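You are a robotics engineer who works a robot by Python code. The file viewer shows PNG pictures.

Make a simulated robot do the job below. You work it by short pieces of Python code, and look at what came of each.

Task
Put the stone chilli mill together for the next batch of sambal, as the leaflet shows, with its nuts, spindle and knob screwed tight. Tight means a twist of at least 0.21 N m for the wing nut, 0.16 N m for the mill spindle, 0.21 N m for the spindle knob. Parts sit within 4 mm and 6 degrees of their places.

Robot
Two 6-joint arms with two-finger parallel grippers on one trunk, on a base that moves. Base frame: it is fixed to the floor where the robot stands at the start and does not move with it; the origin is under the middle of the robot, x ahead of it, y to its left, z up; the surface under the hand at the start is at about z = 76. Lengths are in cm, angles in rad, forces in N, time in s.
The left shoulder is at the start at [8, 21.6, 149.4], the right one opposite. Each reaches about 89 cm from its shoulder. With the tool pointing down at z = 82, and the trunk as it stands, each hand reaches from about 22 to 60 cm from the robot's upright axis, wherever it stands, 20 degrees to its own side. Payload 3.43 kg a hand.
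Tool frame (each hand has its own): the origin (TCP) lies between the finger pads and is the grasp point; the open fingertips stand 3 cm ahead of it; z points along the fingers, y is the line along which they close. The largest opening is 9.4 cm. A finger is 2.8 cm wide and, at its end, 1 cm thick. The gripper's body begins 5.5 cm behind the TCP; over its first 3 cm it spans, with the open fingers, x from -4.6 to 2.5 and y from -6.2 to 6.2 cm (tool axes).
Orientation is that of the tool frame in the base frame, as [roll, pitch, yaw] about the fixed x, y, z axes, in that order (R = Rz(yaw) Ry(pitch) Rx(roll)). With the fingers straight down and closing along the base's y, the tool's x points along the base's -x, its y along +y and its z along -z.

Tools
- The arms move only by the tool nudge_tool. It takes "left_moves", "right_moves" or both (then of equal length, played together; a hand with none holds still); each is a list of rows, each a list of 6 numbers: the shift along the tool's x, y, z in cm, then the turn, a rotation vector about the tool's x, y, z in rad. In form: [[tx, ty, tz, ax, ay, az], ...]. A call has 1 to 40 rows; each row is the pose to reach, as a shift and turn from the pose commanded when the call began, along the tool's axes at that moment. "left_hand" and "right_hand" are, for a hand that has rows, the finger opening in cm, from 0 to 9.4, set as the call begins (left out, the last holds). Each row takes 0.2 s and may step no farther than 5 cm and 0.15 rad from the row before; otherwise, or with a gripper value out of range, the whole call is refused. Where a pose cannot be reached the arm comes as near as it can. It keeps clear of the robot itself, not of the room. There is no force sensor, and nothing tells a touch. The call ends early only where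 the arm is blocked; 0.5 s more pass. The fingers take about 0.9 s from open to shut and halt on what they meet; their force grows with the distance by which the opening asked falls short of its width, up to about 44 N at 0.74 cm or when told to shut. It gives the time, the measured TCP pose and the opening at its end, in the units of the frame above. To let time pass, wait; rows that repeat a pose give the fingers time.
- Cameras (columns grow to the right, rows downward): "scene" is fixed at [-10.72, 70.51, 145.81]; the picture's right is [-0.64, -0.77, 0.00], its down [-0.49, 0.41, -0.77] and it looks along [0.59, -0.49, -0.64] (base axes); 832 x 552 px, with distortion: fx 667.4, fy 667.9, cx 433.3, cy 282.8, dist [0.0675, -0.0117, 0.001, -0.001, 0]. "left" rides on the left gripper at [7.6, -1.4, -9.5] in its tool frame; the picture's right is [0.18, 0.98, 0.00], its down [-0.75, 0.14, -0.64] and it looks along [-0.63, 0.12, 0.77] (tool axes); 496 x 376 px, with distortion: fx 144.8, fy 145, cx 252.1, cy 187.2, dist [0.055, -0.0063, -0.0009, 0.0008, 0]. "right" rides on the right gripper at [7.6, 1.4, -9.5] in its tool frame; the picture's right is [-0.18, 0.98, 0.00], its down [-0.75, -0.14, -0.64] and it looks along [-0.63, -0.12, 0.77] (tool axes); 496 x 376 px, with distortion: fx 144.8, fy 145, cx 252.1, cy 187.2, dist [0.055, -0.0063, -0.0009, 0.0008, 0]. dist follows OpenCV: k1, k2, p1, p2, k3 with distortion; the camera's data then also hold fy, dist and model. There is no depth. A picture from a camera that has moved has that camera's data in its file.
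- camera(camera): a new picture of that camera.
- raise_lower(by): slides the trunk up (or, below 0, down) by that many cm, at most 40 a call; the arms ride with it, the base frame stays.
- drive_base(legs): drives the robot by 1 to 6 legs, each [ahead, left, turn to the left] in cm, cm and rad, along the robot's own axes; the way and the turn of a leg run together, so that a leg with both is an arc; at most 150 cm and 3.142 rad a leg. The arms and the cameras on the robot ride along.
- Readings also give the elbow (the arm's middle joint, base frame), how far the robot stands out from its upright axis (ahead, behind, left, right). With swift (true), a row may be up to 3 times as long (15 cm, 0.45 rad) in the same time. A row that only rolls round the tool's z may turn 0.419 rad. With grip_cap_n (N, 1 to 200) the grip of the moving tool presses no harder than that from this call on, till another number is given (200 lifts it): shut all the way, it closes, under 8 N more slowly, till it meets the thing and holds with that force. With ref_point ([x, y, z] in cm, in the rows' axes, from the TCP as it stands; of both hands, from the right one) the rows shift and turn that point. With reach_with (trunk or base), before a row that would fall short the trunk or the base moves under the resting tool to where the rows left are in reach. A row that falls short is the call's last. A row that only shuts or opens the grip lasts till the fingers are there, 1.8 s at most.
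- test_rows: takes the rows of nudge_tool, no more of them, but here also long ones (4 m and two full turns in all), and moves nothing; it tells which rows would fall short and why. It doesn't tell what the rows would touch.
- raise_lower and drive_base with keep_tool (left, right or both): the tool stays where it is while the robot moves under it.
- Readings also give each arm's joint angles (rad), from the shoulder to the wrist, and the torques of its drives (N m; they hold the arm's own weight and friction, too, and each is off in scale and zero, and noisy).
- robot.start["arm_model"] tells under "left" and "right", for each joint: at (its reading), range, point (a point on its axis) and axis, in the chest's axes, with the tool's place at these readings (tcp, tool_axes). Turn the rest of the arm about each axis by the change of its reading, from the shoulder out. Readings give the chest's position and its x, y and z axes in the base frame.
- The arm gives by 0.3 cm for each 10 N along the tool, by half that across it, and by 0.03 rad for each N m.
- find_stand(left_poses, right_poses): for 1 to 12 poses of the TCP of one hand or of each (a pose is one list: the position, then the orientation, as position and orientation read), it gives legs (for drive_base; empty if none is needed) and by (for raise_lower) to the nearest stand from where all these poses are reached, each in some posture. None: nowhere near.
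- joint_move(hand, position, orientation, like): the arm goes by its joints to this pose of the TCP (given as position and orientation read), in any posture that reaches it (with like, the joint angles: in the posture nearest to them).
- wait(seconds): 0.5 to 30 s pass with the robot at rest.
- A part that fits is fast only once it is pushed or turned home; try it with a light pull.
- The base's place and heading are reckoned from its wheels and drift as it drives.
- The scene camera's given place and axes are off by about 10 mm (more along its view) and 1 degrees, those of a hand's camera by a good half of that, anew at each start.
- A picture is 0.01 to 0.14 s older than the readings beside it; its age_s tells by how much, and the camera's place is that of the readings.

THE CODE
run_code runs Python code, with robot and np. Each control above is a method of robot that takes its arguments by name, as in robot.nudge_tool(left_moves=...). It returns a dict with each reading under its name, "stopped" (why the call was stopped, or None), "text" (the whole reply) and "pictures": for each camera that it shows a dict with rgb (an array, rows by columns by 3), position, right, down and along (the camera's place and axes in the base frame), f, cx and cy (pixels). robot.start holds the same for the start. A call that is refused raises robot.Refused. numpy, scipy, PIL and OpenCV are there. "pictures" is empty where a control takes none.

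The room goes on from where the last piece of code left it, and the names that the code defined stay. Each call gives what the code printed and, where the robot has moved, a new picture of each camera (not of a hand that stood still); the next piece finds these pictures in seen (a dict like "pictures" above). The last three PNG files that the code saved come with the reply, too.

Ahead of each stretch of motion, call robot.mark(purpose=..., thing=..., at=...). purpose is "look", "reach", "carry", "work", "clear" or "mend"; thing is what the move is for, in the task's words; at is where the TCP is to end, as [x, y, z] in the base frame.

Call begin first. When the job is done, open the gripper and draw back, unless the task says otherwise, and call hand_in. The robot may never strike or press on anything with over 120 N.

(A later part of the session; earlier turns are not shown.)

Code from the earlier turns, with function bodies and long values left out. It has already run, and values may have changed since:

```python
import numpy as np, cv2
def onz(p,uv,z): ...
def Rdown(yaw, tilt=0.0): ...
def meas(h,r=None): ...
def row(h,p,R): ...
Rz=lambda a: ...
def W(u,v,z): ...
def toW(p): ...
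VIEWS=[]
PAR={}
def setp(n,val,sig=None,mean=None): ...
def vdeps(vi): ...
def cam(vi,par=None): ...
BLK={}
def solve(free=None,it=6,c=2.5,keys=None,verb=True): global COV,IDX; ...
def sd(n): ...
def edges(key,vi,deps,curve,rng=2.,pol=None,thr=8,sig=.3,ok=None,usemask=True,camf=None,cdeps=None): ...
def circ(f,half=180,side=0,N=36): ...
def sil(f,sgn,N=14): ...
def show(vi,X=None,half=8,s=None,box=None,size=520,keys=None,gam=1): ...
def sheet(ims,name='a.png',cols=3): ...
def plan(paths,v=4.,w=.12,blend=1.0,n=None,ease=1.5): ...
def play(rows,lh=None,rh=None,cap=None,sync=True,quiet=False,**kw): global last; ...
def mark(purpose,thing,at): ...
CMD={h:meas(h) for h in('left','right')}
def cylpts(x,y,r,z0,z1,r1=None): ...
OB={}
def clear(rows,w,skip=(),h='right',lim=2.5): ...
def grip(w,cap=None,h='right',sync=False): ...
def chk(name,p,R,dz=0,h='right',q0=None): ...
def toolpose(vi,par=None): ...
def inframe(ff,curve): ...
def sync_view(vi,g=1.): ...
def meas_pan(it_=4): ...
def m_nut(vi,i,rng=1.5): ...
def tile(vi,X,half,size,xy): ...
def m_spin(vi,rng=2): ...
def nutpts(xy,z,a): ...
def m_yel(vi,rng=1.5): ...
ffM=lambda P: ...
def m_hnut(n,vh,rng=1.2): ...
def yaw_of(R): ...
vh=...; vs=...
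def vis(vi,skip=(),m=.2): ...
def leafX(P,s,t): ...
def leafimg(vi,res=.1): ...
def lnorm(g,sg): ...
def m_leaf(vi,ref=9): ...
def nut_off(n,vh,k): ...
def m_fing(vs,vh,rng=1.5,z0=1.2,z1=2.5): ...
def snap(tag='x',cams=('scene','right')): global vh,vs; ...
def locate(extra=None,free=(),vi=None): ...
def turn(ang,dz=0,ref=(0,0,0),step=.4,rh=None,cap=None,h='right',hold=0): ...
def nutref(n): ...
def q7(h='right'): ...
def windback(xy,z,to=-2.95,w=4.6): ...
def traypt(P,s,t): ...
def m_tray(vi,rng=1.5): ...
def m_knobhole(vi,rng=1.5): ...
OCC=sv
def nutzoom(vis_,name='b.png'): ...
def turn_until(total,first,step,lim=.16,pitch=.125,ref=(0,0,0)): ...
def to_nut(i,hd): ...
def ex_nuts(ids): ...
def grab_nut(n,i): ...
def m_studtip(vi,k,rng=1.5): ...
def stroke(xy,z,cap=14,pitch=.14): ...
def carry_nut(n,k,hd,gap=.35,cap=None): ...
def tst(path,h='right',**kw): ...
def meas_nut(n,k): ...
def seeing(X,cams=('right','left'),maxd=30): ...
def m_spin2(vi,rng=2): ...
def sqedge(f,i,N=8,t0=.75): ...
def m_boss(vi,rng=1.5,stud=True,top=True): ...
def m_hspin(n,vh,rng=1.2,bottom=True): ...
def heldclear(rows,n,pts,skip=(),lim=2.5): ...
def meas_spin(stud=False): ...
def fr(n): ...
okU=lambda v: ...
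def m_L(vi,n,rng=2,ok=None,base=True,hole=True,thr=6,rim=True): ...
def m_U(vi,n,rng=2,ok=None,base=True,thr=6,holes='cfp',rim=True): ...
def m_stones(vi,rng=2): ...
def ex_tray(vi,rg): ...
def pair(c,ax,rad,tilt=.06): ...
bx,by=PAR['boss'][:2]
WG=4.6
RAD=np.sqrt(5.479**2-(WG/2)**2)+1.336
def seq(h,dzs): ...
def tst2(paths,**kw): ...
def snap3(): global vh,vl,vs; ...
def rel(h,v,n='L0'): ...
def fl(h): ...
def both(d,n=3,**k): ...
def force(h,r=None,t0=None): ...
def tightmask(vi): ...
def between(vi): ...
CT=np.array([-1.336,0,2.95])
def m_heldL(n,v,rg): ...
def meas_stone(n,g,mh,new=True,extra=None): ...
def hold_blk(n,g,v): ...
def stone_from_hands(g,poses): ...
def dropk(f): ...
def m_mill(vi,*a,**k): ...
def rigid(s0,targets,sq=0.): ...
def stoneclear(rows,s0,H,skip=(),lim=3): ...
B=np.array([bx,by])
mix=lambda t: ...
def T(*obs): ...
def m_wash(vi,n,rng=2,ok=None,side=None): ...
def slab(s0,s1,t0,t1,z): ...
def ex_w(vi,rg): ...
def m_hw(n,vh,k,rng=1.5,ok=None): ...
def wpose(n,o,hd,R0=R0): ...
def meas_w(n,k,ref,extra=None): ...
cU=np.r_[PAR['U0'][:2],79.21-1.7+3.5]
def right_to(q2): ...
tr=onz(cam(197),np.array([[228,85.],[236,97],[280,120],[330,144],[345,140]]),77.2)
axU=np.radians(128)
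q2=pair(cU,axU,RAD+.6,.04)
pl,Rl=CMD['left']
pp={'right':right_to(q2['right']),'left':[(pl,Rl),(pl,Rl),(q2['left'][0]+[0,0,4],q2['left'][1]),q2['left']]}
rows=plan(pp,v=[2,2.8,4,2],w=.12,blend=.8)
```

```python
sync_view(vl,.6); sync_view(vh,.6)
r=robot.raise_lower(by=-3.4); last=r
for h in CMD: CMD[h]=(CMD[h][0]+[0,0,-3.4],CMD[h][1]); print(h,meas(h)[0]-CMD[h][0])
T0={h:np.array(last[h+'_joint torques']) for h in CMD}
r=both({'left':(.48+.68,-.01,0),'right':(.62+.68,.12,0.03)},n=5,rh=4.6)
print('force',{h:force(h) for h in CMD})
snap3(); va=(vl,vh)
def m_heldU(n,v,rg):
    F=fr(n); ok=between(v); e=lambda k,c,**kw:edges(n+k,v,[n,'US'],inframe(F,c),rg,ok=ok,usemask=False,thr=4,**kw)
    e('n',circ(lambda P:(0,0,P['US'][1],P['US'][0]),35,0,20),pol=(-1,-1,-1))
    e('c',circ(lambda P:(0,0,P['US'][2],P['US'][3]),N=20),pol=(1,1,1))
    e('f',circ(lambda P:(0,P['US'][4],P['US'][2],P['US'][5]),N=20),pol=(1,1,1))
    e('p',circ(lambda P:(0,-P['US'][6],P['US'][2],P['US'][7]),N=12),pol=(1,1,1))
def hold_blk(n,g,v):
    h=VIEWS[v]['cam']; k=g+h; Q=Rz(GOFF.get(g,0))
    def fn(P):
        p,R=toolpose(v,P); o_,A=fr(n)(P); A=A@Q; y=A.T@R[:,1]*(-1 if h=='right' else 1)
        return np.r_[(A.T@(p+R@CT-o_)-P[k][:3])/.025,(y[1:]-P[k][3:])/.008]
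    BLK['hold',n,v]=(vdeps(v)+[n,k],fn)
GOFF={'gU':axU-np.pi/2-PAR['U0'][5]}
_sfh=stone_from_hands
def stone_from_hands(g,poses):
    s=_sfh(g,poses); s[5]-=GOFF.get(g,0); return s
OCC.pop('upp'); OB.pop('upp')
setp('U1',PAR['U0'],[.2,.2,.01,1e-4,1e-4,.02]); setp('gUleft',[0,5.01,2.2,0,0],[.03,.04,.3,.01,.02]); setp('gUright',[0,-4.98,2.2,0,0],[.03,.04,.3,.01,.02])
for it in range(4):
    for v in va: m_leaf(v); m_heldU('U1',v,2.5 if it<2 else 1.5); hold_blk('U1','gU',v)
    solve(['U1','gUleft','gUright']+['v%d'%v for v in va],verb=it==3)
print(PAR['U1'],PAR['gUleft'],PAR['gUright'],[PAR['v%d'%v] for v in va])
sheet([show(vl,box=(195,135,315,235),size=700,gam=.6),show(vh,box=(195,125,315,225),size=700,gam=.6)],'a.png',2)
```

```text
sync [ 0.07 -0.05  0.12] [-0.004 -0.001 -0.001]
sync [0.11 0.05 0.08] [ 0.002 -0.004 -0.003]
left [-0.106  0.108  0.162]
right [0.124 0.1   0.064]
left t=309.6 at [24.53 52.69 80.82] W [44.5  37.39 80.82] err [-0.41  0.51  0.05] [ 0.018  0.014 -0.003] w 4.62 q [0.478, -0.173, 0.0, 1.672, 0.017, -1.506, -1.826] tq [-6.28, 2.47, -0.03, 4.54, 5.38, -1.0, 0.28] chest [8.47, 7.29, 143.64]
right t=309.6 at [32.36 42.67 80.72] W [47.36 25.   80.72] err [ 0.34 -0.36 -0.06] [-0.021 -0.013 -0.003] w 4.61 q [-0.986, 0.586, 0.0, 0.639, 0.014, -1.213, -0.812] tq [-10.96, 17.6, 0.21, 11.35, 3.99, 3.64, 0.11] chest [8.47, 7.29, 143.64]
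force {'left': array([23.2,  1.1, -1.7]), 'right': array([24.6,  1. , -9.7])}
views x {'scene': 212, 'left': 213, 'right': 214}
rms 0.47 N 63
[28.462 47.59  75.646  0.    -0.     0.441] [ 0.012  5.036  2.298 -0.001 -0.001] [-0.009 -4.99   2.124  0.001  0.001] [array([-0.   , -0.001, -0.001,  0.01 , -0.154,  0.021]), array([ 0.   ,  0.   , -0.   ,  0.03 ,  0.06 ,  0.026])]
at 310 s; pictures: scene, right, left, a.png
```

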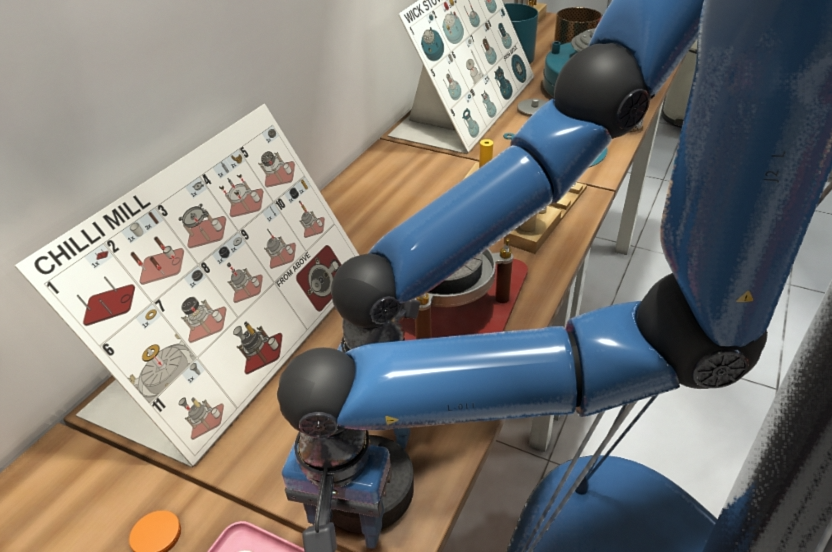

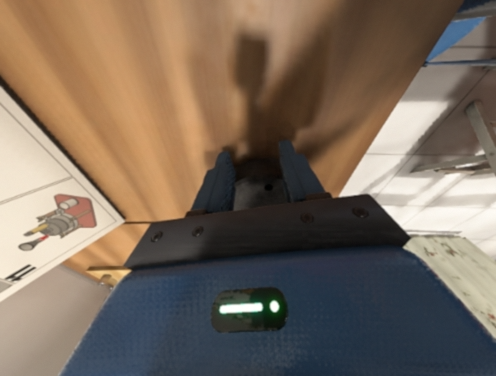

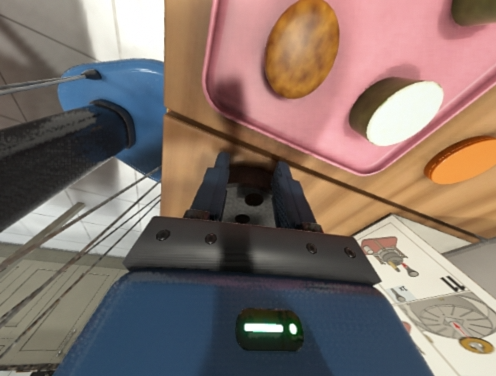

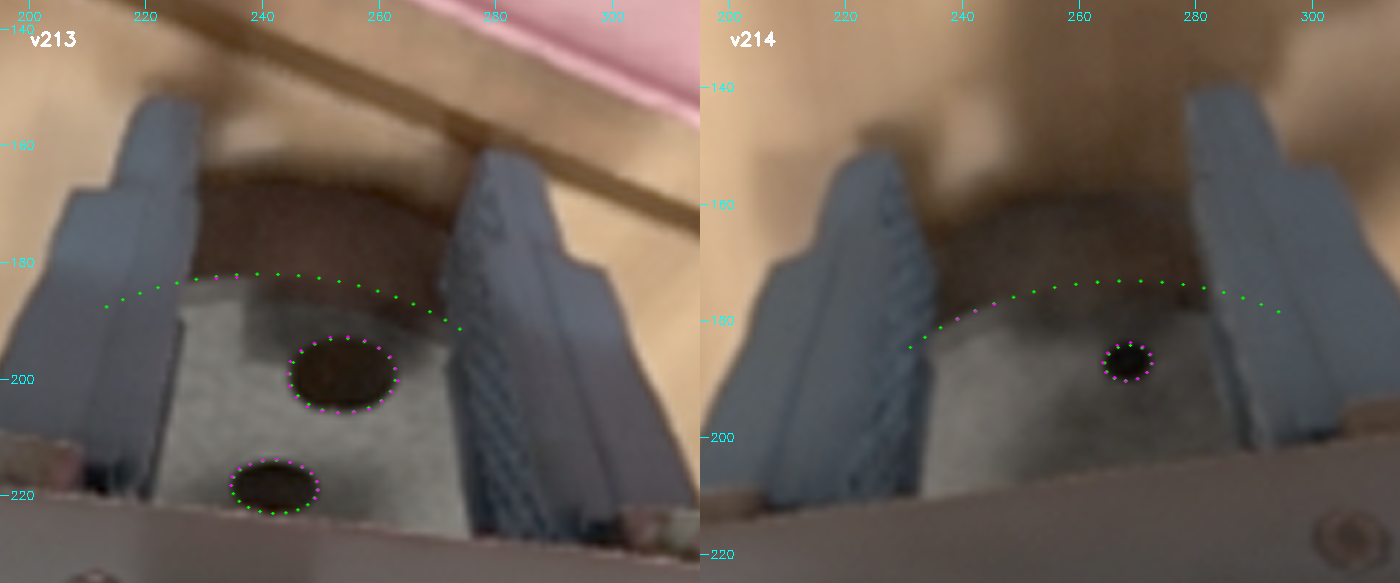

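```python
mark('carry','upper stone',pair([bx,by,89],axU+.07,RAD,.04)['right'][0])
r=robot.raise_lower(by=3.6); last=r; print(r['stopped'],r['chest position'])
for h in CMD: CMD[h]=(CMD[h][0]+[0,0,3.6],CMD[h][1]); print(h,meas(h)[0]-CMD[h][0])
s=meas_stone('U2','gU',m_heldU).copy()
yU=np.radians(29.8); mix=lambda t:tuple(s[:2]+(B-s[:2])*t); yy=lambda t:s[5]+t*(yU-s[5])
pp=rigid(s,[(*mix(.02),81.5,yy(0)),(*mix(.3),90,yy(.3)),(*mix(.55),93,yy(.55)),(*mix(1),93,yU,.7),(*mix(1),91,yU,.7)])
rows=tst2(pp,v=[1.6,2,2,1.9,.7],w=.1,ease=2.5,blend=.6)
for h in rows: clear(rows[h],WG,h=h,lim=2)
stoneclear({h:rows[h][:-3] for h in rows},s,3.6)
sheet([show(vl,box=(195,135,315,235),size=700,gam=.6),show(vh,box=(195,125,315,225),size=700,gam=.6)],'a.png',2)
```

```text
None [8.73, 7.46, 147.06]
left [-0.342  0.519 -0.148]
right [ 0.297 -0.652 -0.416]
views x {'scene': 215, 'left': 216, 'right': 217}
U2 [28.521 47.417 78.914  0.004  0.008  0.443] sd [0.038 0.036 0.029 0.006 0.006 0.004] views [-0.001 -0.    -0.001  0.14  -0.102 -0.014] [ 0.    -0.001 -0.001  0.034 -0.072  0.035]
grip [ 0.017  5.041  2.298 -0.003 -0.001] [-0.012 -4.992  2.131 -0.001  0.002] force {'left': array([17.8,  1.8,  6. ]), 'right': array([21.6,  3.4,  1.4])}
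26 every row is in reach
clearance {}
clearance {}
stone clearance {'spindle': (0.18, 22)}
at 311 s; pictures: scene, right, left, a.png
```

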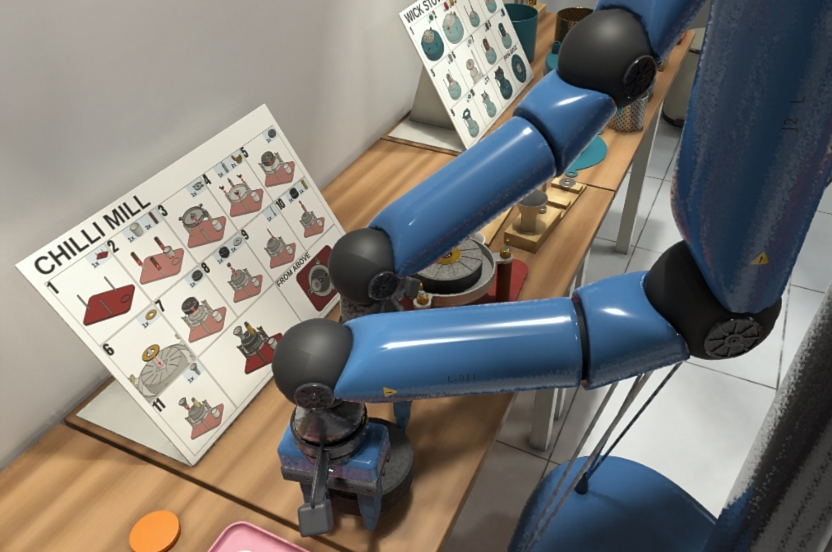

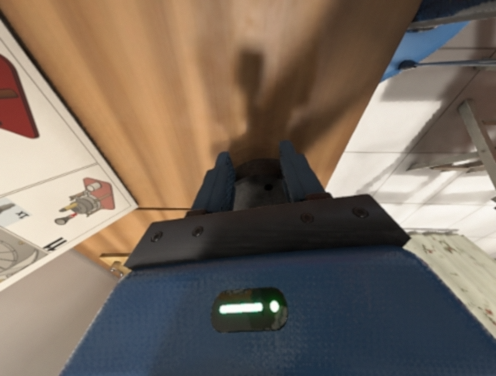

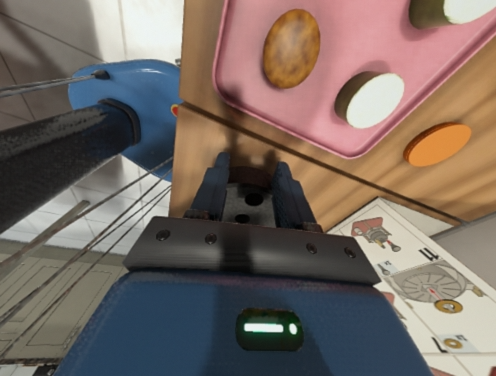

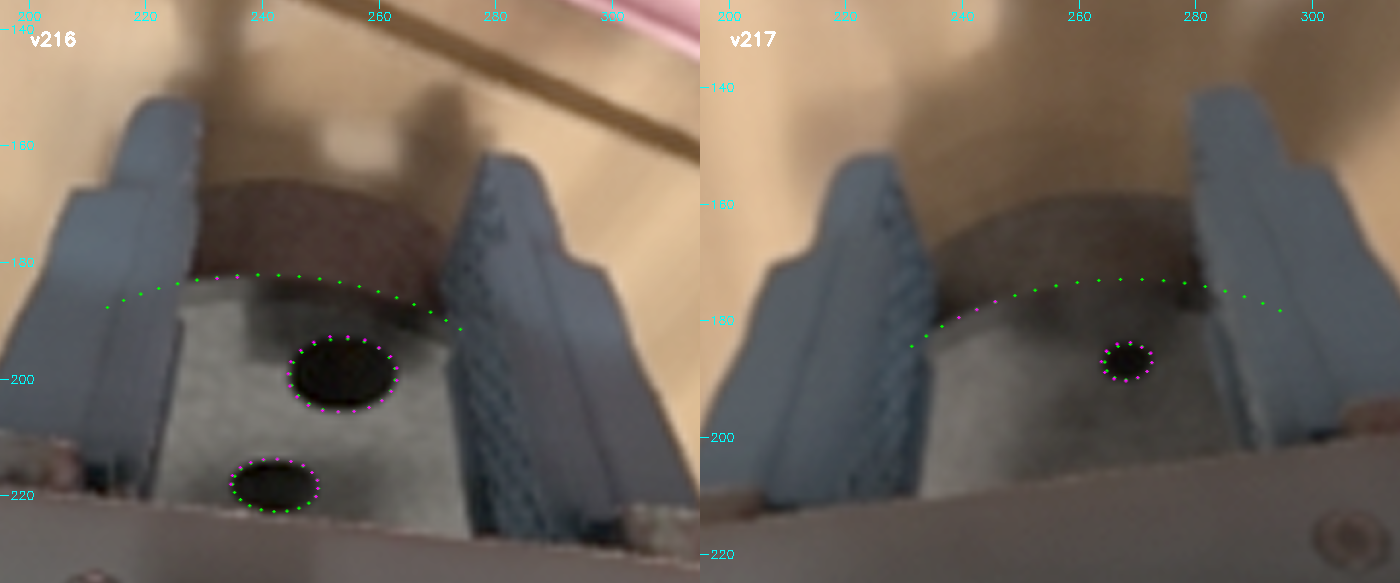

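```python
pp=rigid(s,[(*mix(.02),81.5,yy(0)),(*mix(.3),90,yy(.3)),(*mix(.55),93.1,yy(.55)),(*mix(1),92.7,yU,.7)])
rows=tst2(pp,v=[1.6,2,2,1.9],w=.1,ease=3,blend=.8); stoneclear(rows,s,3.6)
r=play(rows,sync=False)
exL=lambda vi,rg:m_L(vi,'LM',rg,ok=vis(vi,['lowM','pan']),base=False,hole=False)
s=meas_stone('U3','gU',m_heldU,extra=exL).copy()
print('off spindle',s[:2]-B,'yaw',s[5]-yU)
sheet([show(vl,box=(150,60,350,240),size=800,gam=.7),show(vh,box=(160,50,360,230),size=800,gam=.7)],'a.png',2)
```

```text
23 every row is in reach
stone clearance {'spindle': (0.7, 22)}
left t=315.6 at [41.75 25.53 98.07] W [48.63  5.49 98.07] err [-0.37  0.63 -0.05] [ 0.015  0.025 -0.001] w 4.64 q [-0.56, 0.005, 0.0, 1.925, 0.017, -1.92, -0.702] tq [-3.53, 17.92, -0.02, 9.76, 2.57, 3.68, 0.17] chest [8.66, 7.36, 146.86]
right t=315.6 at [50.28 16.   98.24] W [52.33 -6.75 98.24] err [ 0.39 -0.32  0.04] [-0.02  -0.013 -0.01 ] w 4.67 q [-0.337, 0.017, 0.0, 1.916, 0.009, -1.932, -1.524] tq [-9.72, 8.02, 0.22, 9.83, 5.38, -0.53, -0.08] chest [8.66, 7.36, 146.86]
views x {'scene': 218, 'left': 219, 'right': 220}
U3 [46.097 20.718 92.768 -0.023 -0.014  0.517] sd [0.026 0.026 0.022 0.005 0.006 0.004] views [-0.001 -0.001  0.001  0.07  -0.03  -0.116] [-0.    -0.001  0.001  0.135  0.024  0.048]
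grip [ 0.015  5.031  2.307 -0.001 -0.   ] [-0.024 -4.984  2.146 -0.002  0.003] force {'left': array([19. ,  1.4,  5.7]), 'right': array([24.3,  3.5,  2.9])}
off spindle [0.004 0.306] yaw -0.0026292008644016596
at 316 s; pictures: scene, right, left, a.png
```

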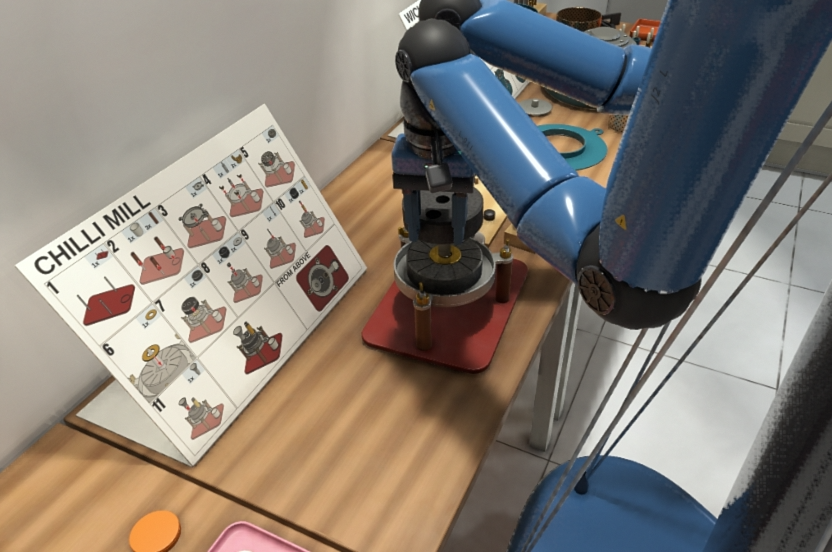

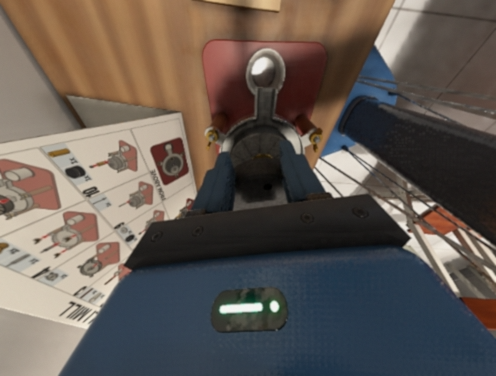

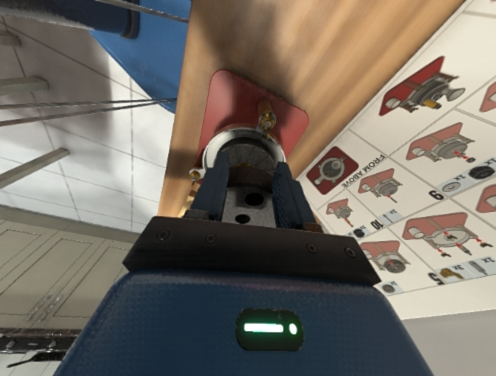

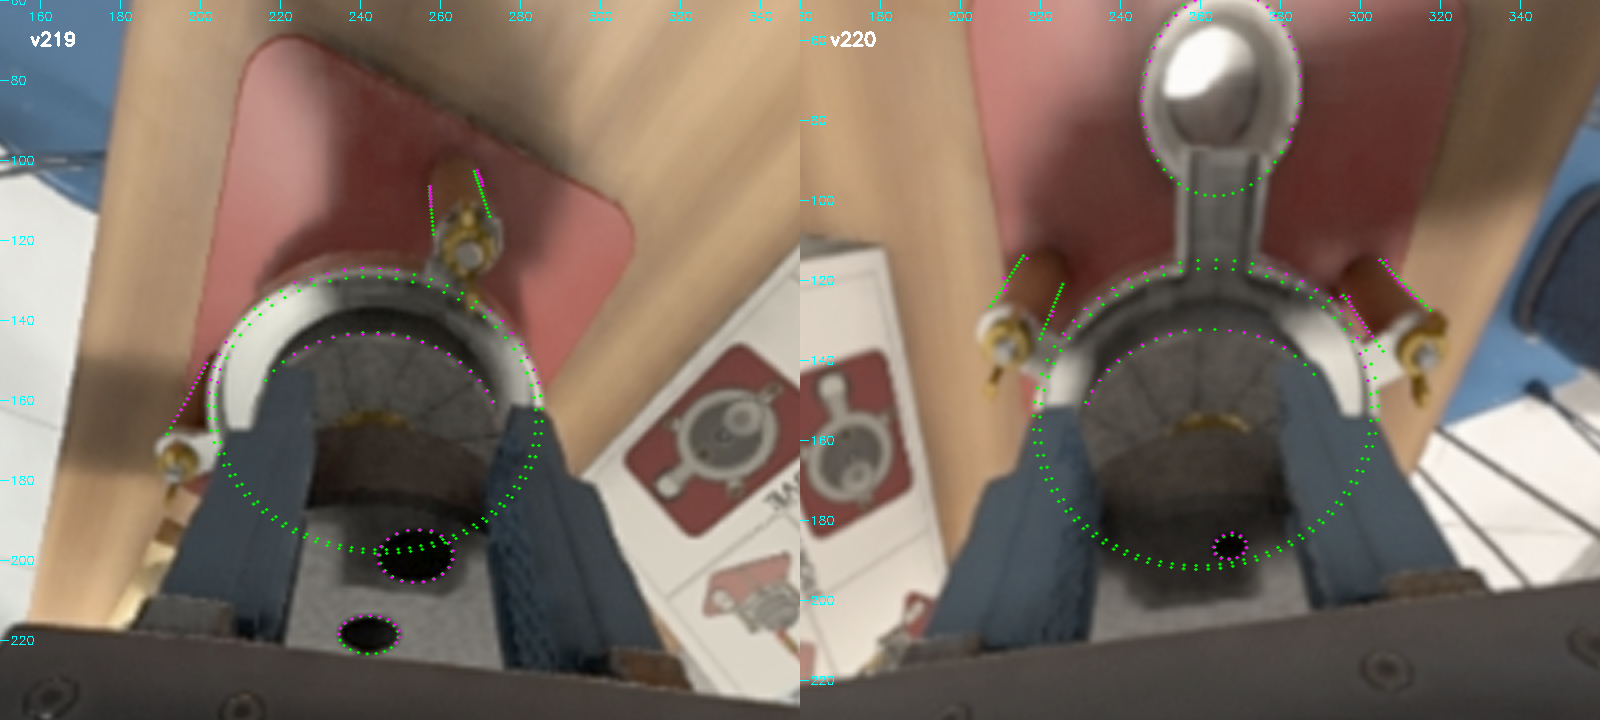

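```python
locate(exL,vi=208)
setp('SM',[bx,by,90.3,92.0],[.3,.3,.3,.3])
def m_SM(vi,rng=1.5,ok=None,shoulder=True):
    S=PAR['spin'].copy()
    if shoulder: edges('SMs',vi,['SM'],circ(lambda P:(*P['SM'][:2],P['SM'][2]-.1,S[2]),110,180,16),rng,thr=5,ok=ok)
    edges('SMt',vi,['SM'],circ(lambda P:(*P['SM'][:2],P['SM'][3],S[4]-.05),80,180,10),rng,thr=5,ok=ok)
for it in range(3):
    for v in(206,208): m_SM(v)
    for v in(196,):
        for sg in(1,-1): edges('SMv%d'%sg,v,['SM'],sil(lambda P:(*P['SM'][:2],.884,87.6,90),sg,8),1.5,thr=5)
        m_SM(v,shoulder=False)
    solve(['SM'],verb=False)
print(PAR['SM'],sd('SM'),B)
sheet([show(v,np.r_[B,90],half=3.5,size=500,keys=['SM']) for v in(206,208,196)],'a.png',3)
```

```text
[46.091 20.426 90.419 92.027] [0.01  0.012 0.058 0.039] [46.093 20.412]
at 316 s; pictures: a.png
```

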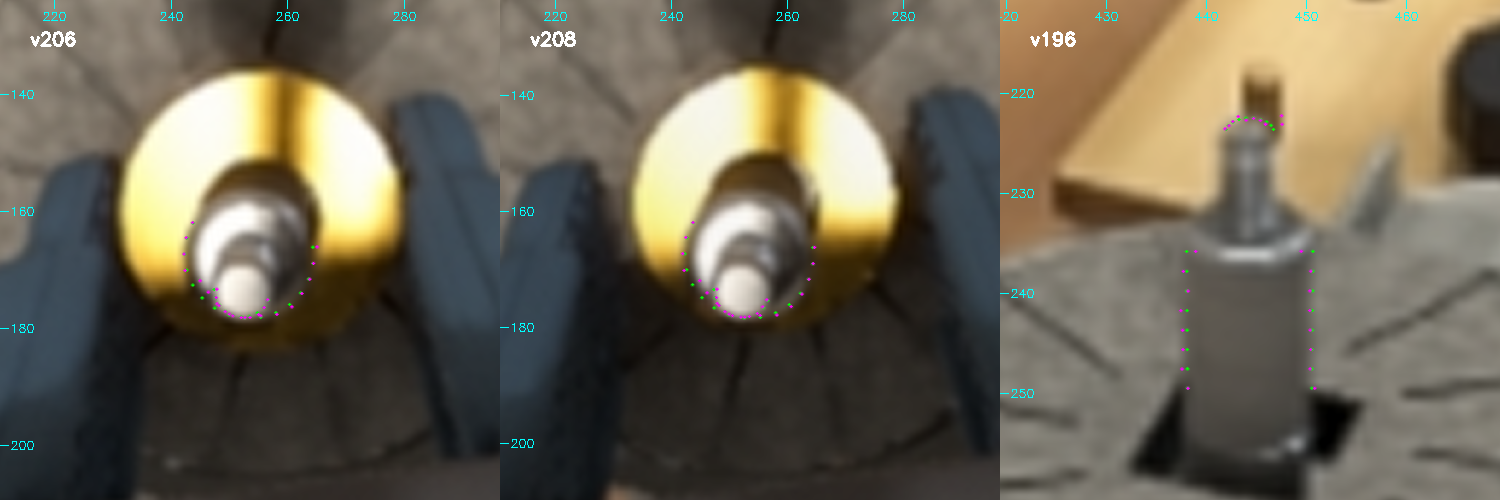

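```python
B=PAR['SM'][:2].copy()
pp=rigid(s,[(*(B+[.03,.04]),92.2,yU,.75),(*(B+[.03,.04]),90.75,yU,.75)])
r=play(plan(pp,v=[.4,.6],ease=1),sync=False)
s=meas_stone('U4','gU',m_heldU,extra=exL).copy()
print('off spindle',s[:2]-B,'yaw',s[5]-yU)
sheet([show(vl,box=(150,60,350,240),size=800,gam=.7),show(vh,box=(160,50,360,230),size=800,gam=.7)],'a.png',2)
```

```text
left t=317.1 at [41.74 24.99 96.  ] W [48.39  5.01 96.  ] err [-0.45  0.45 -0.21] [0.018 0.024 0.001] w 4.64 q [-0.586, 0.003, 0.0, 1.864, -0.002, -1.866, -0.675] tq [-4.41, 17.26, 0.0, 10.51, 2.76, 3.3, 0.09] chest [8.67, 7.34, 146.86]
right t=317.1 at [50.35 15.54 95.8 ] W [52.2  -7.19 95.8 ] err [ 0.37 -0.45 -0.26] [-0.023 -0.012 -0.007] w 4.67 q [-0.314, -0.003, 0.0, 1.866, 0.03, -1.857, -1.548] tq [-9.16, 8.08, 0.18, 10.24, 5.45, 0.12, 0.03] chest [8.67, 7.34, 146.86]
views x {'scene': 221, 'left': 222, 'right': 223}
U4 [46.15  20.285 90.647 -0.001 -0.001  0.526] sd [0.025 0.025 0.022 0.005 0.006 0.003] views [-0.    -0.001  0.001  0.136 -0.017 -0.073] [-0.001 -0.     0.001  0.035  0.001  0.071]
grip [ 0.013  5.028  2.314 -0.001 -0.   ] [-0.036 -4.982  2.162 -0.003  0.004] force {'left': array([18.4, -0.9,  7. ]), 'right': array([23.9,  0.4,  1.8])}
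off spindle [ 0.059 -0.141] yaw 0.005609197717199477
at 317 s; pictures: scene, right, left, a.png
```

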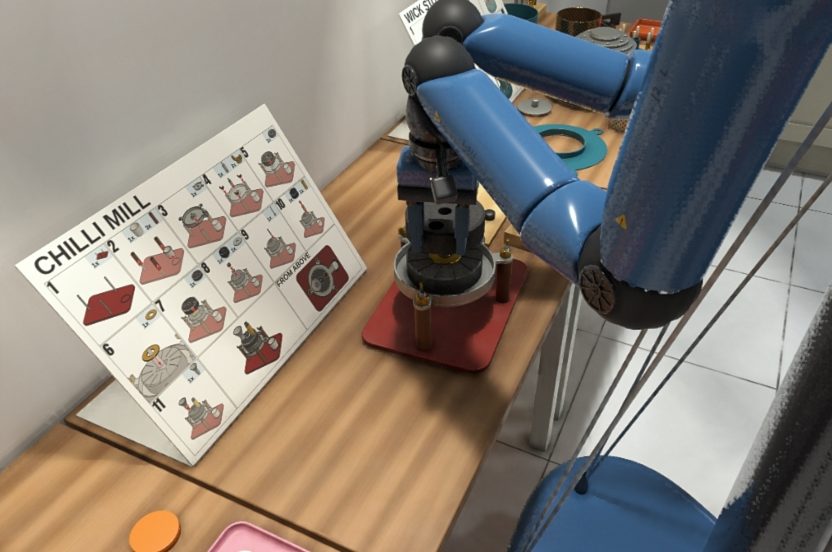

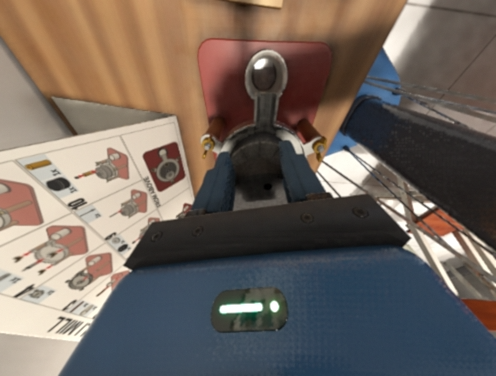

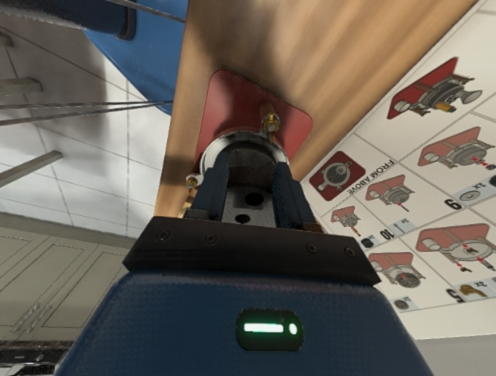

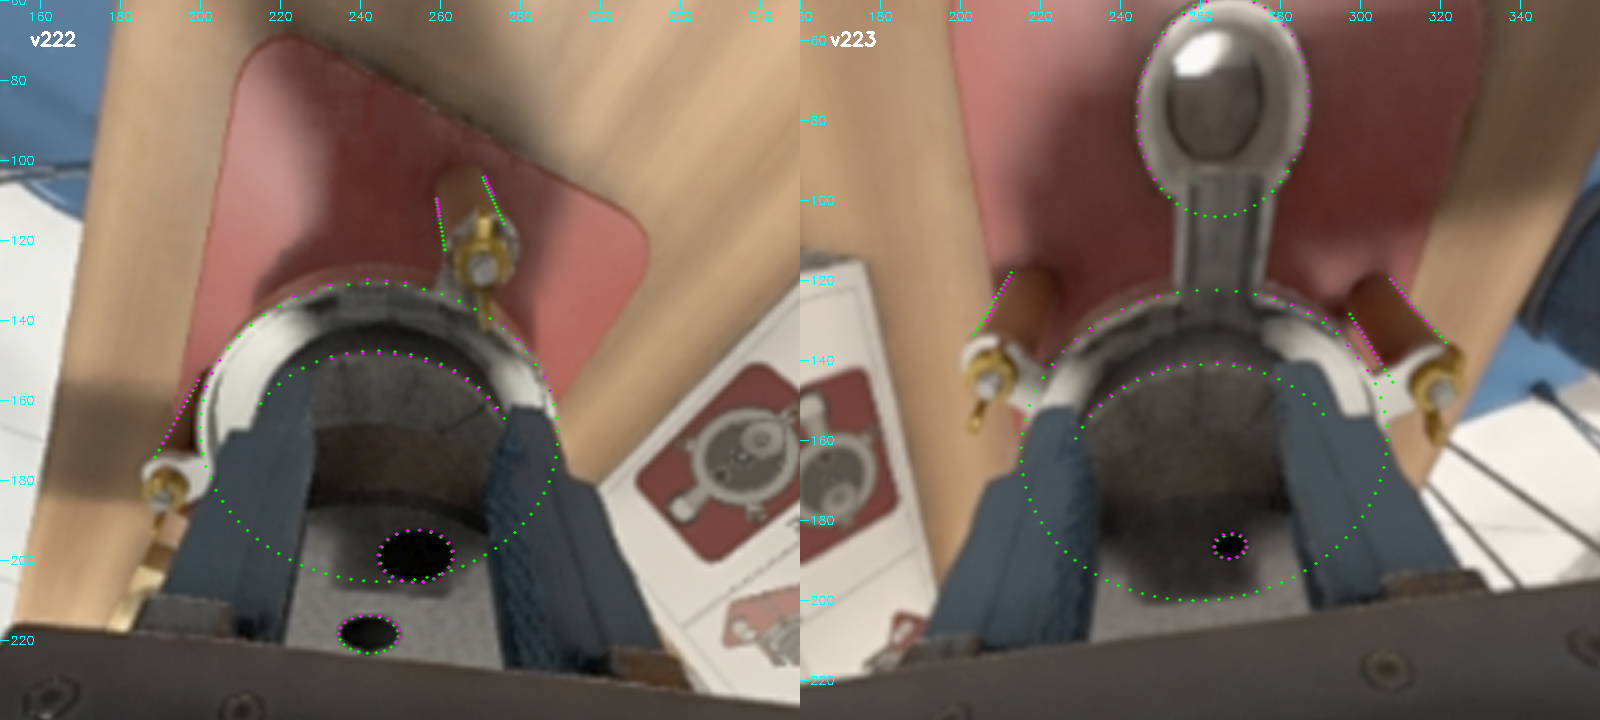

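```python
t_=s[:2]+.8*(B-s[:2])
pp=rigid(s,[(*t_,90.55,s[5]),(*t_,89.75,s[5])])
r=play(plan(pp,v=[.12,.3],ease=1,blend=.5),sync=False)
s=meas_stone('U5','gU',m_heldU,extra=exL).copy()
print('off spindle',s[:2]-B,'yaw',s[5]-yU)
sheet([show(vl,box=(150,60,350,240),size=800,gam=.7),show(vh,box=(160,50,360,230),size=800,gam=.7)],'a.png',2)
```

```text
left t=318.4 at [41.68 25.03 95.05] W [48.35  5.07 95.05] err [-0.46  0.37 -0.27] [ 0.017  0.02  -0.002] w 4.59 q [-0.581, -0.003, 0.0, 1.843, 0.0, -1.834, -0.684] tq [-3.61, 17.58, 0.0, 10.52, 2.66, 3.82, 0.14] chest [8.67, 7.35, 146.86]
right t=318.4 at [50.22 15.65 94.97] W [52.13 -7.04 94.97] err [ 0.29 -0.45 -0.19] [-0.024 -0.014 -0.012] w 4.66 q [-0.321, -0.009, 0.0, 1.845, 0.026, -1.831, -1.539] tq [-10.25, 7.35, 0.21, 10.63, 6.0, -0.47, -0.06] chest [8.67, 7.35, 146.86]
views x {'scene': 224, 'left': 225, 'right': 226}
U5 [46.066 20.42  89.735 -0.01  -0.01   0.521] sd [0.024 0.024 0.021 0.005 0.006 0.003] views [-0.001 -0.     0.001  0.063 -0.125 -0.12 ] [-0.001 -0.     0.002  0.032  0.047  0.091]
grip [0.012 5.026 2.319 0.    0.   ] [-0.048 -4.981  2.176 -0.003  0.004] force {'left': array([19.5,  1.2,  5. ]), 'right': array([26.2,  3.1,  4.2])}
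off spindle [-0.025 -0.006] yaw 0.00044690098387467625
at 318 s; pictures: scene, right, left, a.png
```

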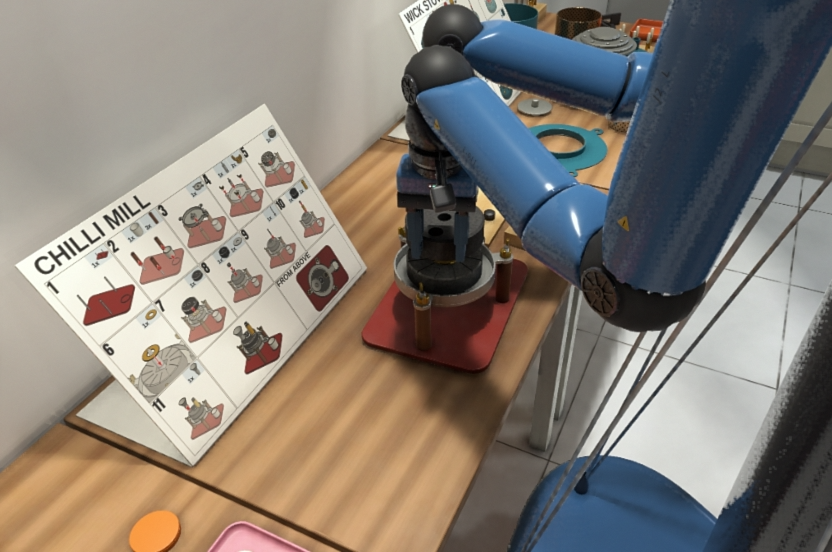

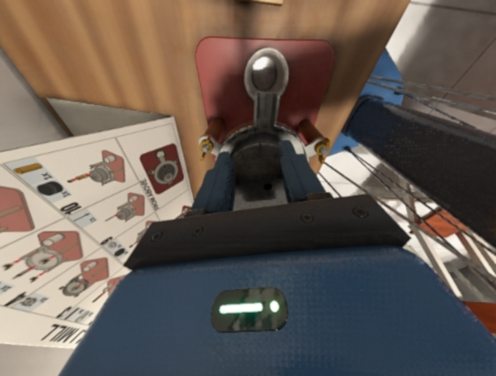

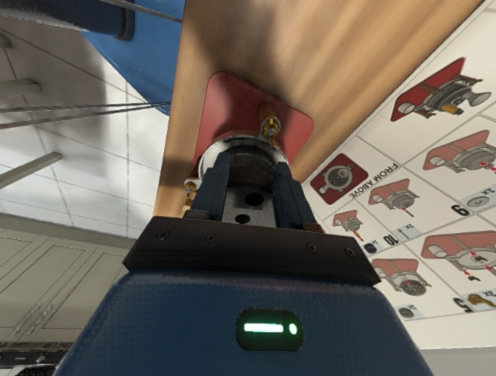

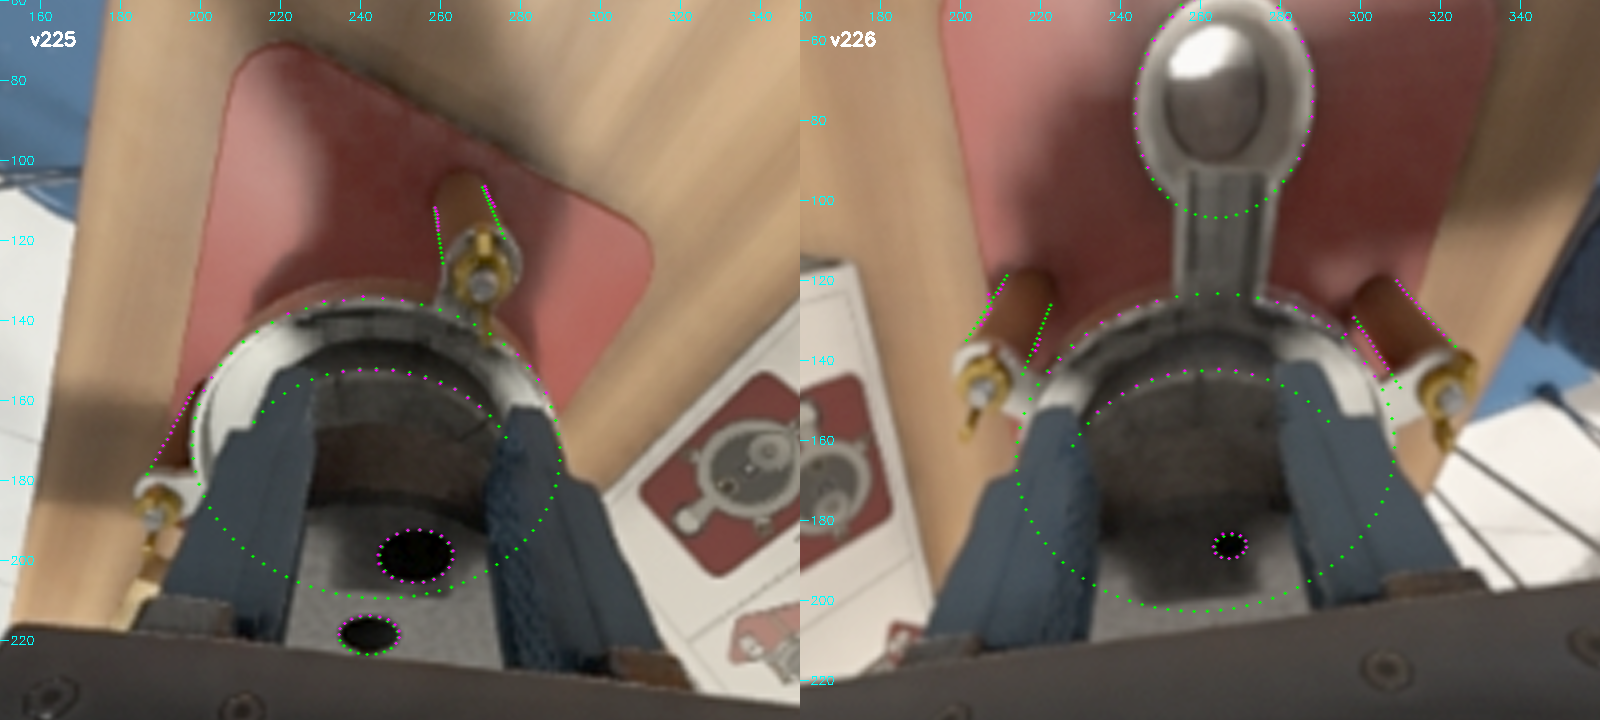

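```python
pp=rigid(s,[(s[0]+.01,s[1],86.8,s[5],.5)])
r=play(plan(pp,v=.55,ease=1.5),sync=False)
s=meas_stone('U6','gU',m_heldU).copy()
print('off spindle',s[:2]-B,'yaw',s[5]-yU)
sheet([show(vl,box=(150,60,350,240),size=800,gam=.7),show(vs,np.r_[B,89],half=9,size=700,gam=.7)],'a.png',2)
```

```text
left t=320.0 at [41.69 25.17 92.2 ] W [48.42  5.19 92.2 ] err [-0.49  0.54 -0.22] [0.016 0.022 0.003] w 4.6 q [-0.581, -0.007, 0.0, 1.758, -0.003, -1.754, -0.679] tq [-3.72, 16.07, -0.03, 9.5, 2.74, 3.41, 0.07] chest [8.65, 7.33, 147.09]
right t=320.0 at [50.33 15.64 92.04] W [52.22 -7.1  92.04] err [ 0.36 -0.44 -0.15] [-0.02  -0.018 -0.008] w 4.66 q [-0.316, -0.014, 0.0, 1.759, 0.035, -1.74, -1.548] tq [-8.5, 7.08, 0.2, 9.02, 5.46, 0.0, -0.09] chest [8.65, 7.33, 147.09]
views x {'scene': 227, 'left': 228, 'right': 229}
U6 [46.086 20.459 86.91   0.001  0.002  0.527] sd [0.024 0.024 0.022 0.005 0.006 0.003] views [-0.     0.001  0.001  0.116 -0.142  0.001] [-0.002 -0.001  0.001  0.204  0.025  0.041]
grip [0.011 5.026 2.322 0.    0.   ] [-0.057 -4.979  2.187 -0.004  0.005] force {'left': array([18.3, -0. ,  1.7]), 'right': array([23.1,  0.8, -1.1])}
off spindle [-0.005  0.033] yaw 0.007348236121621166
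at 320 s; pictures: scene, right, left, a.png
```

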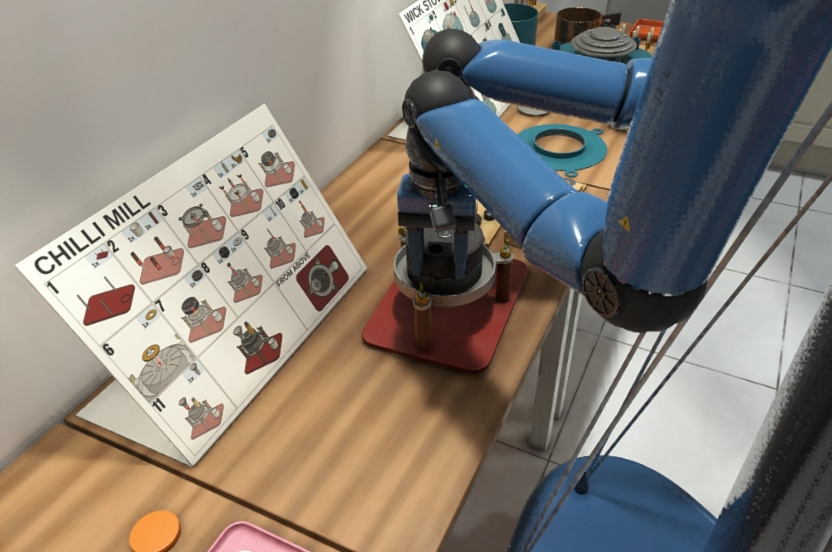

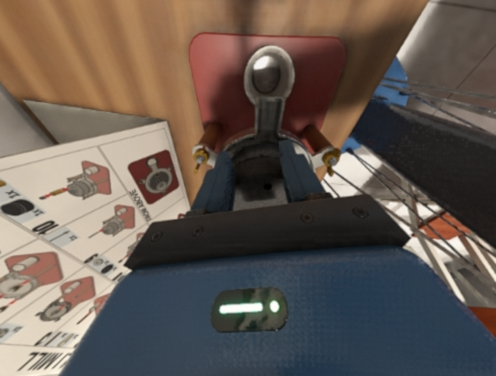

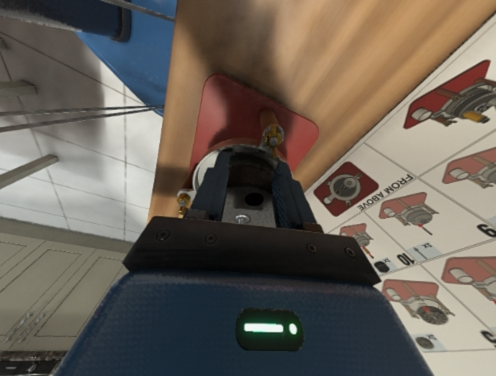

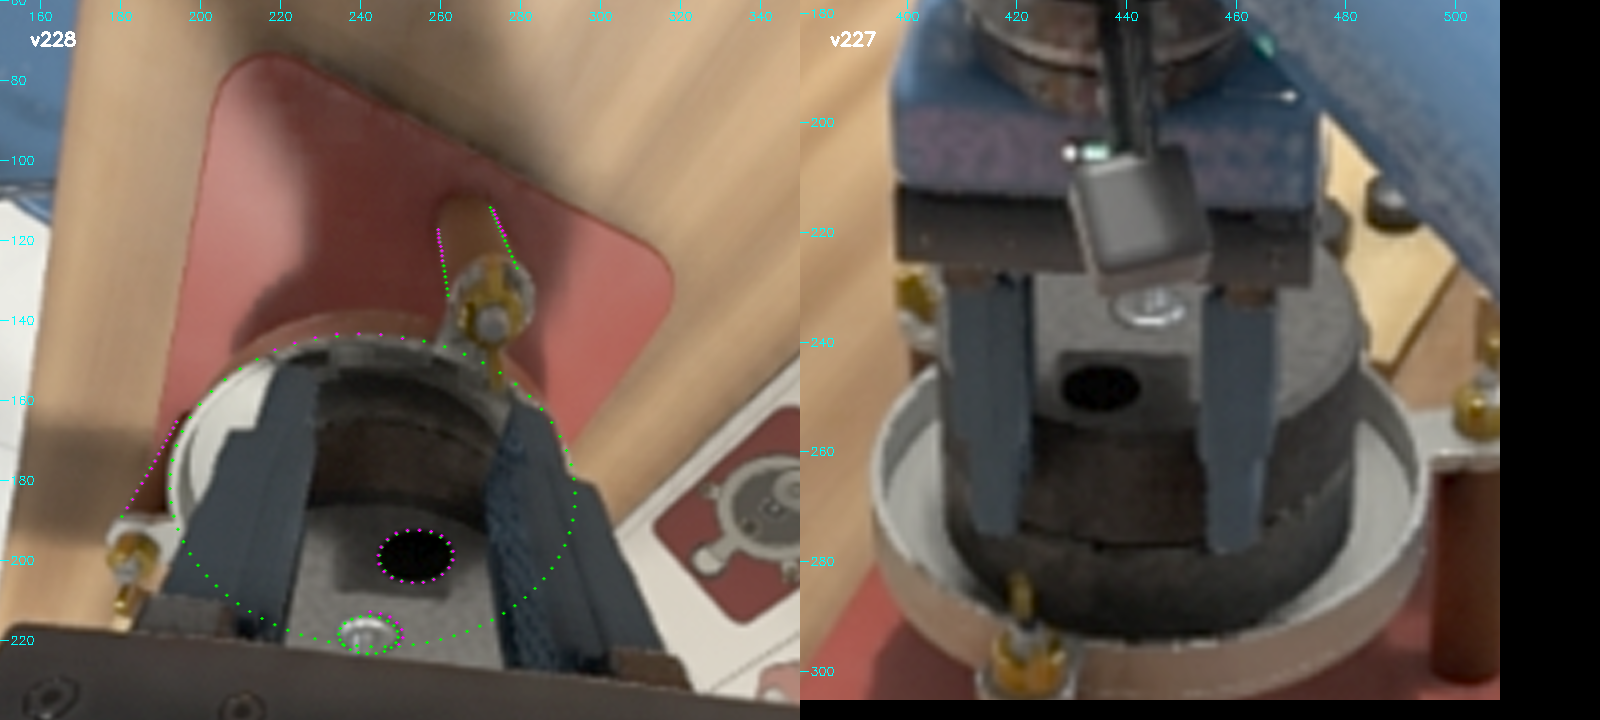

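```python
OB['uppM']=np.vstack([cylpts(*B,5.48,87,90.47)]+[cylpts(*B,r_,90.4,90.47) for r_ in(1.5,2.2,3,3.8,4.6)]); OCC['uppM']=(*B,5.5,86.9,90.5)
mark('clear','upper stone',CMD['right'][0]+[0,0,3])
r=both({'left':(-1.3,0,.05),'right':(-1.3,0,.05)},n=3)
Rs=Rdown(np.radians(19.5),0); QS=np.array([0,0,2.76]); gs=np.r_[PAR['WS'][:2],PAR['WS'][2]]-Rs@QS
pp={h:[(CMD[h][0]-3*fl(h)[0]+[0,0,2],CMD[h][1])] for h in CMD}
pr,Rr_=pp['right'][-1]; pl,Rl=pp['left'][-1]
pp['right']+=[(np.r_[(.35*pr+.65*gs)[:2],93],Rdown(np.radians(50),0)),(gs+[0,0,9],Rs),(gs+[0,0,4],Rs),(gs+[0,0,1.3],Rs)]
pp['left']+=[(W(48,36,94.5),Rdown(np.radians(-10),0)),(W(40,50,94),Rdown(np.radians(30),0)),(W(33,53,94),Rdown(np.radians(45),0)),(W(30,54,94),Rdown(np.radians(50),0))]
rows=tst2(pp,v=[2,4.5,4.5,3,1.8],w=.14,blend=.8,ease=1.2)
for h in rows: clear(rows[h],4.6,h=h,lim=2)
```

```text
left t=321.0 at [41.44 25.58 92.45] W [48.37  5.67 92.45] err [ 0.14 -0.01 -0.02] [-0.003  0.003  0.002] w 4.52 q [-0.562, -0.028, 0.0, 1.785, 0.01, -1.74, -0.698] tq [0.44, 7.77, -0.01, 7.19, 0.07, 0.12, 0.05] chest [8.63, 7.34, 147.08]
right t=321.0 at [50.81 15.21 92.26] W [52.48 -7.69 92.26] err [-0.04  0.09  0.02] [-0.001  0.002 -0.002] w 4.57 q [-0.279, -0.014, 0.0, 1.765, 0.061, -1.744, -1.585] tq [-0.48, 6.94, 0.29, 8.13, 0.19, -0.33, -0.03] chest [8.63, 7.34, 147.08]
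23 every row is in reach
clearance {('uppM', 'tip'): (1.18, 0)}
clearance {('uppM', 'tip'): (1.16, 0), ('ws', 'tip'): (1.25, 22), ('ribS', 'tip'): (1.68, 22)}
at 321 s; pictures: scene, right, left
```

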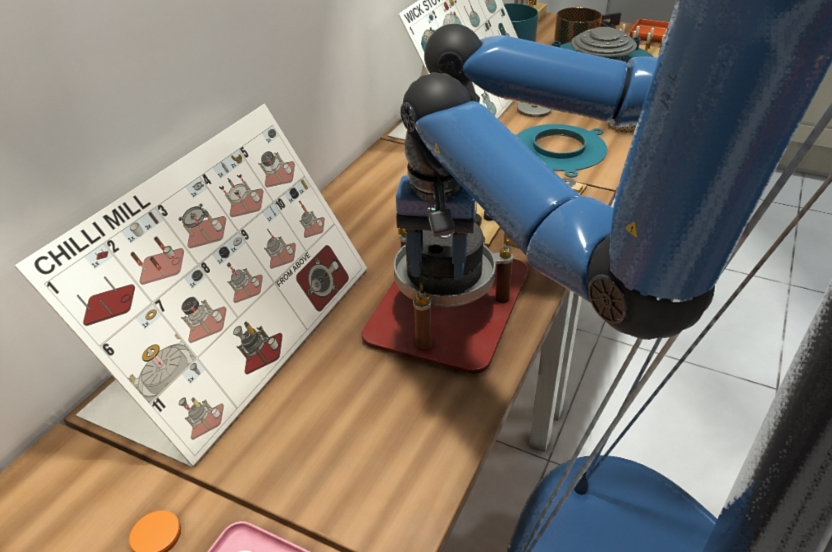

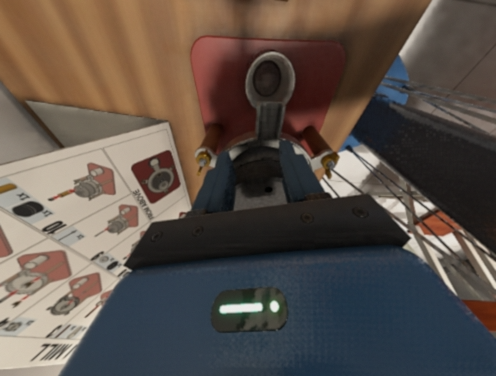

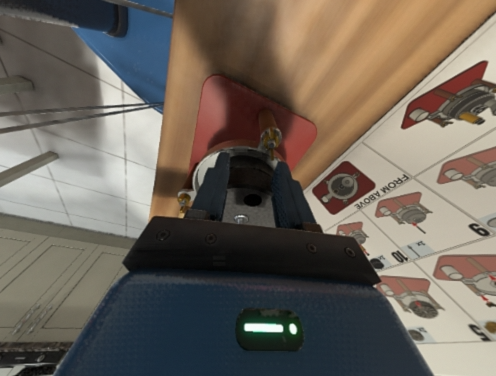

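```python
mark('reach','steel washer',gs)
r=play(rows,rh=4.2,sync=False)
snap()
def ex_w(vi,rg):
    ex_tray(vi,rg)
    if 'ws' in OB:
        edges('WSo',vi,['WS'],circ(lambda P:P['WS'][:4],100,180,N=24),rg,thr=6); edges('WSi',vi,['WS'],circ(lambda P:P['WS'][[0,1,2,4]],N=12),rg,thr=6)
PAR['WS'][4]=.45; dropk(lambda k:k[0]=='e' and k[1]=='WSi')
for v in(200,202): edges('WSi',v,['WS'],circ(lambda P:P['WS'][[0,1,2,4]],N=12),1.5,thr=6)
locate(ex_w,free=['WS']); p,R=toolpose(vh); print(PAR['WS'],sd('WS'),'washer in tool',(PAR['WS'][:3]-p)@R,'tool-cmd',p-CMD['right'][0],PAR['v%d'%vh],sd('v%d'%vh))
sheet([show(vh,box=(0,0,496,376),size=900),show(vh,box=(205,110,305,200),size=750,gam=.8)],'a.png',2)
```

```text
left t=326.1 at [ 4.31 61.53 93.85] W [29.91 53.94 93.85] err [-0.06 -0.09 -0.15] [-0.001 -0.003 -0.002] w 4.52 q [1.218, -0.11, 0.0, 1.918, 0.002, -1.81, -0.782] tq [0.31, 6.53, -0.01, 7.11, 0.09, 0.12, 0.02] chest [8.62, 7.36, 147.08]
right t=326.1 at [ 56.7  -19.56  81.54] W [ 43.12 -41.69  81.54] err [-0.04  0.03 -0.03] [-0.005  0.001  0.   ] w 4.19 q [0.759, -0.028, 0.0, 1.44, -0.003, -1.414, -0.665] tq [-0.93, 5.83, 0.24, 8.1, -0.02, -0.35, -0.02] chest [8.62, 7.36, 147.08]
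views x {'scene': 230, 'right': 231}
[ 56.795 -19.602  77.584   1.579   0.464] [0.008 0.007 0.011 0.005 0.013] washer in tool [-0.036 -0.075  3.849] tool-cmd [-0.007  0.07  -0.14 ] [-0.    -0.    -0.001  0.094  0.043 -0.027] [0.001 0.001 0.001 0.026 0.02  0.03 ]
at 326 s; pictures: scene, right, left, a.png
```

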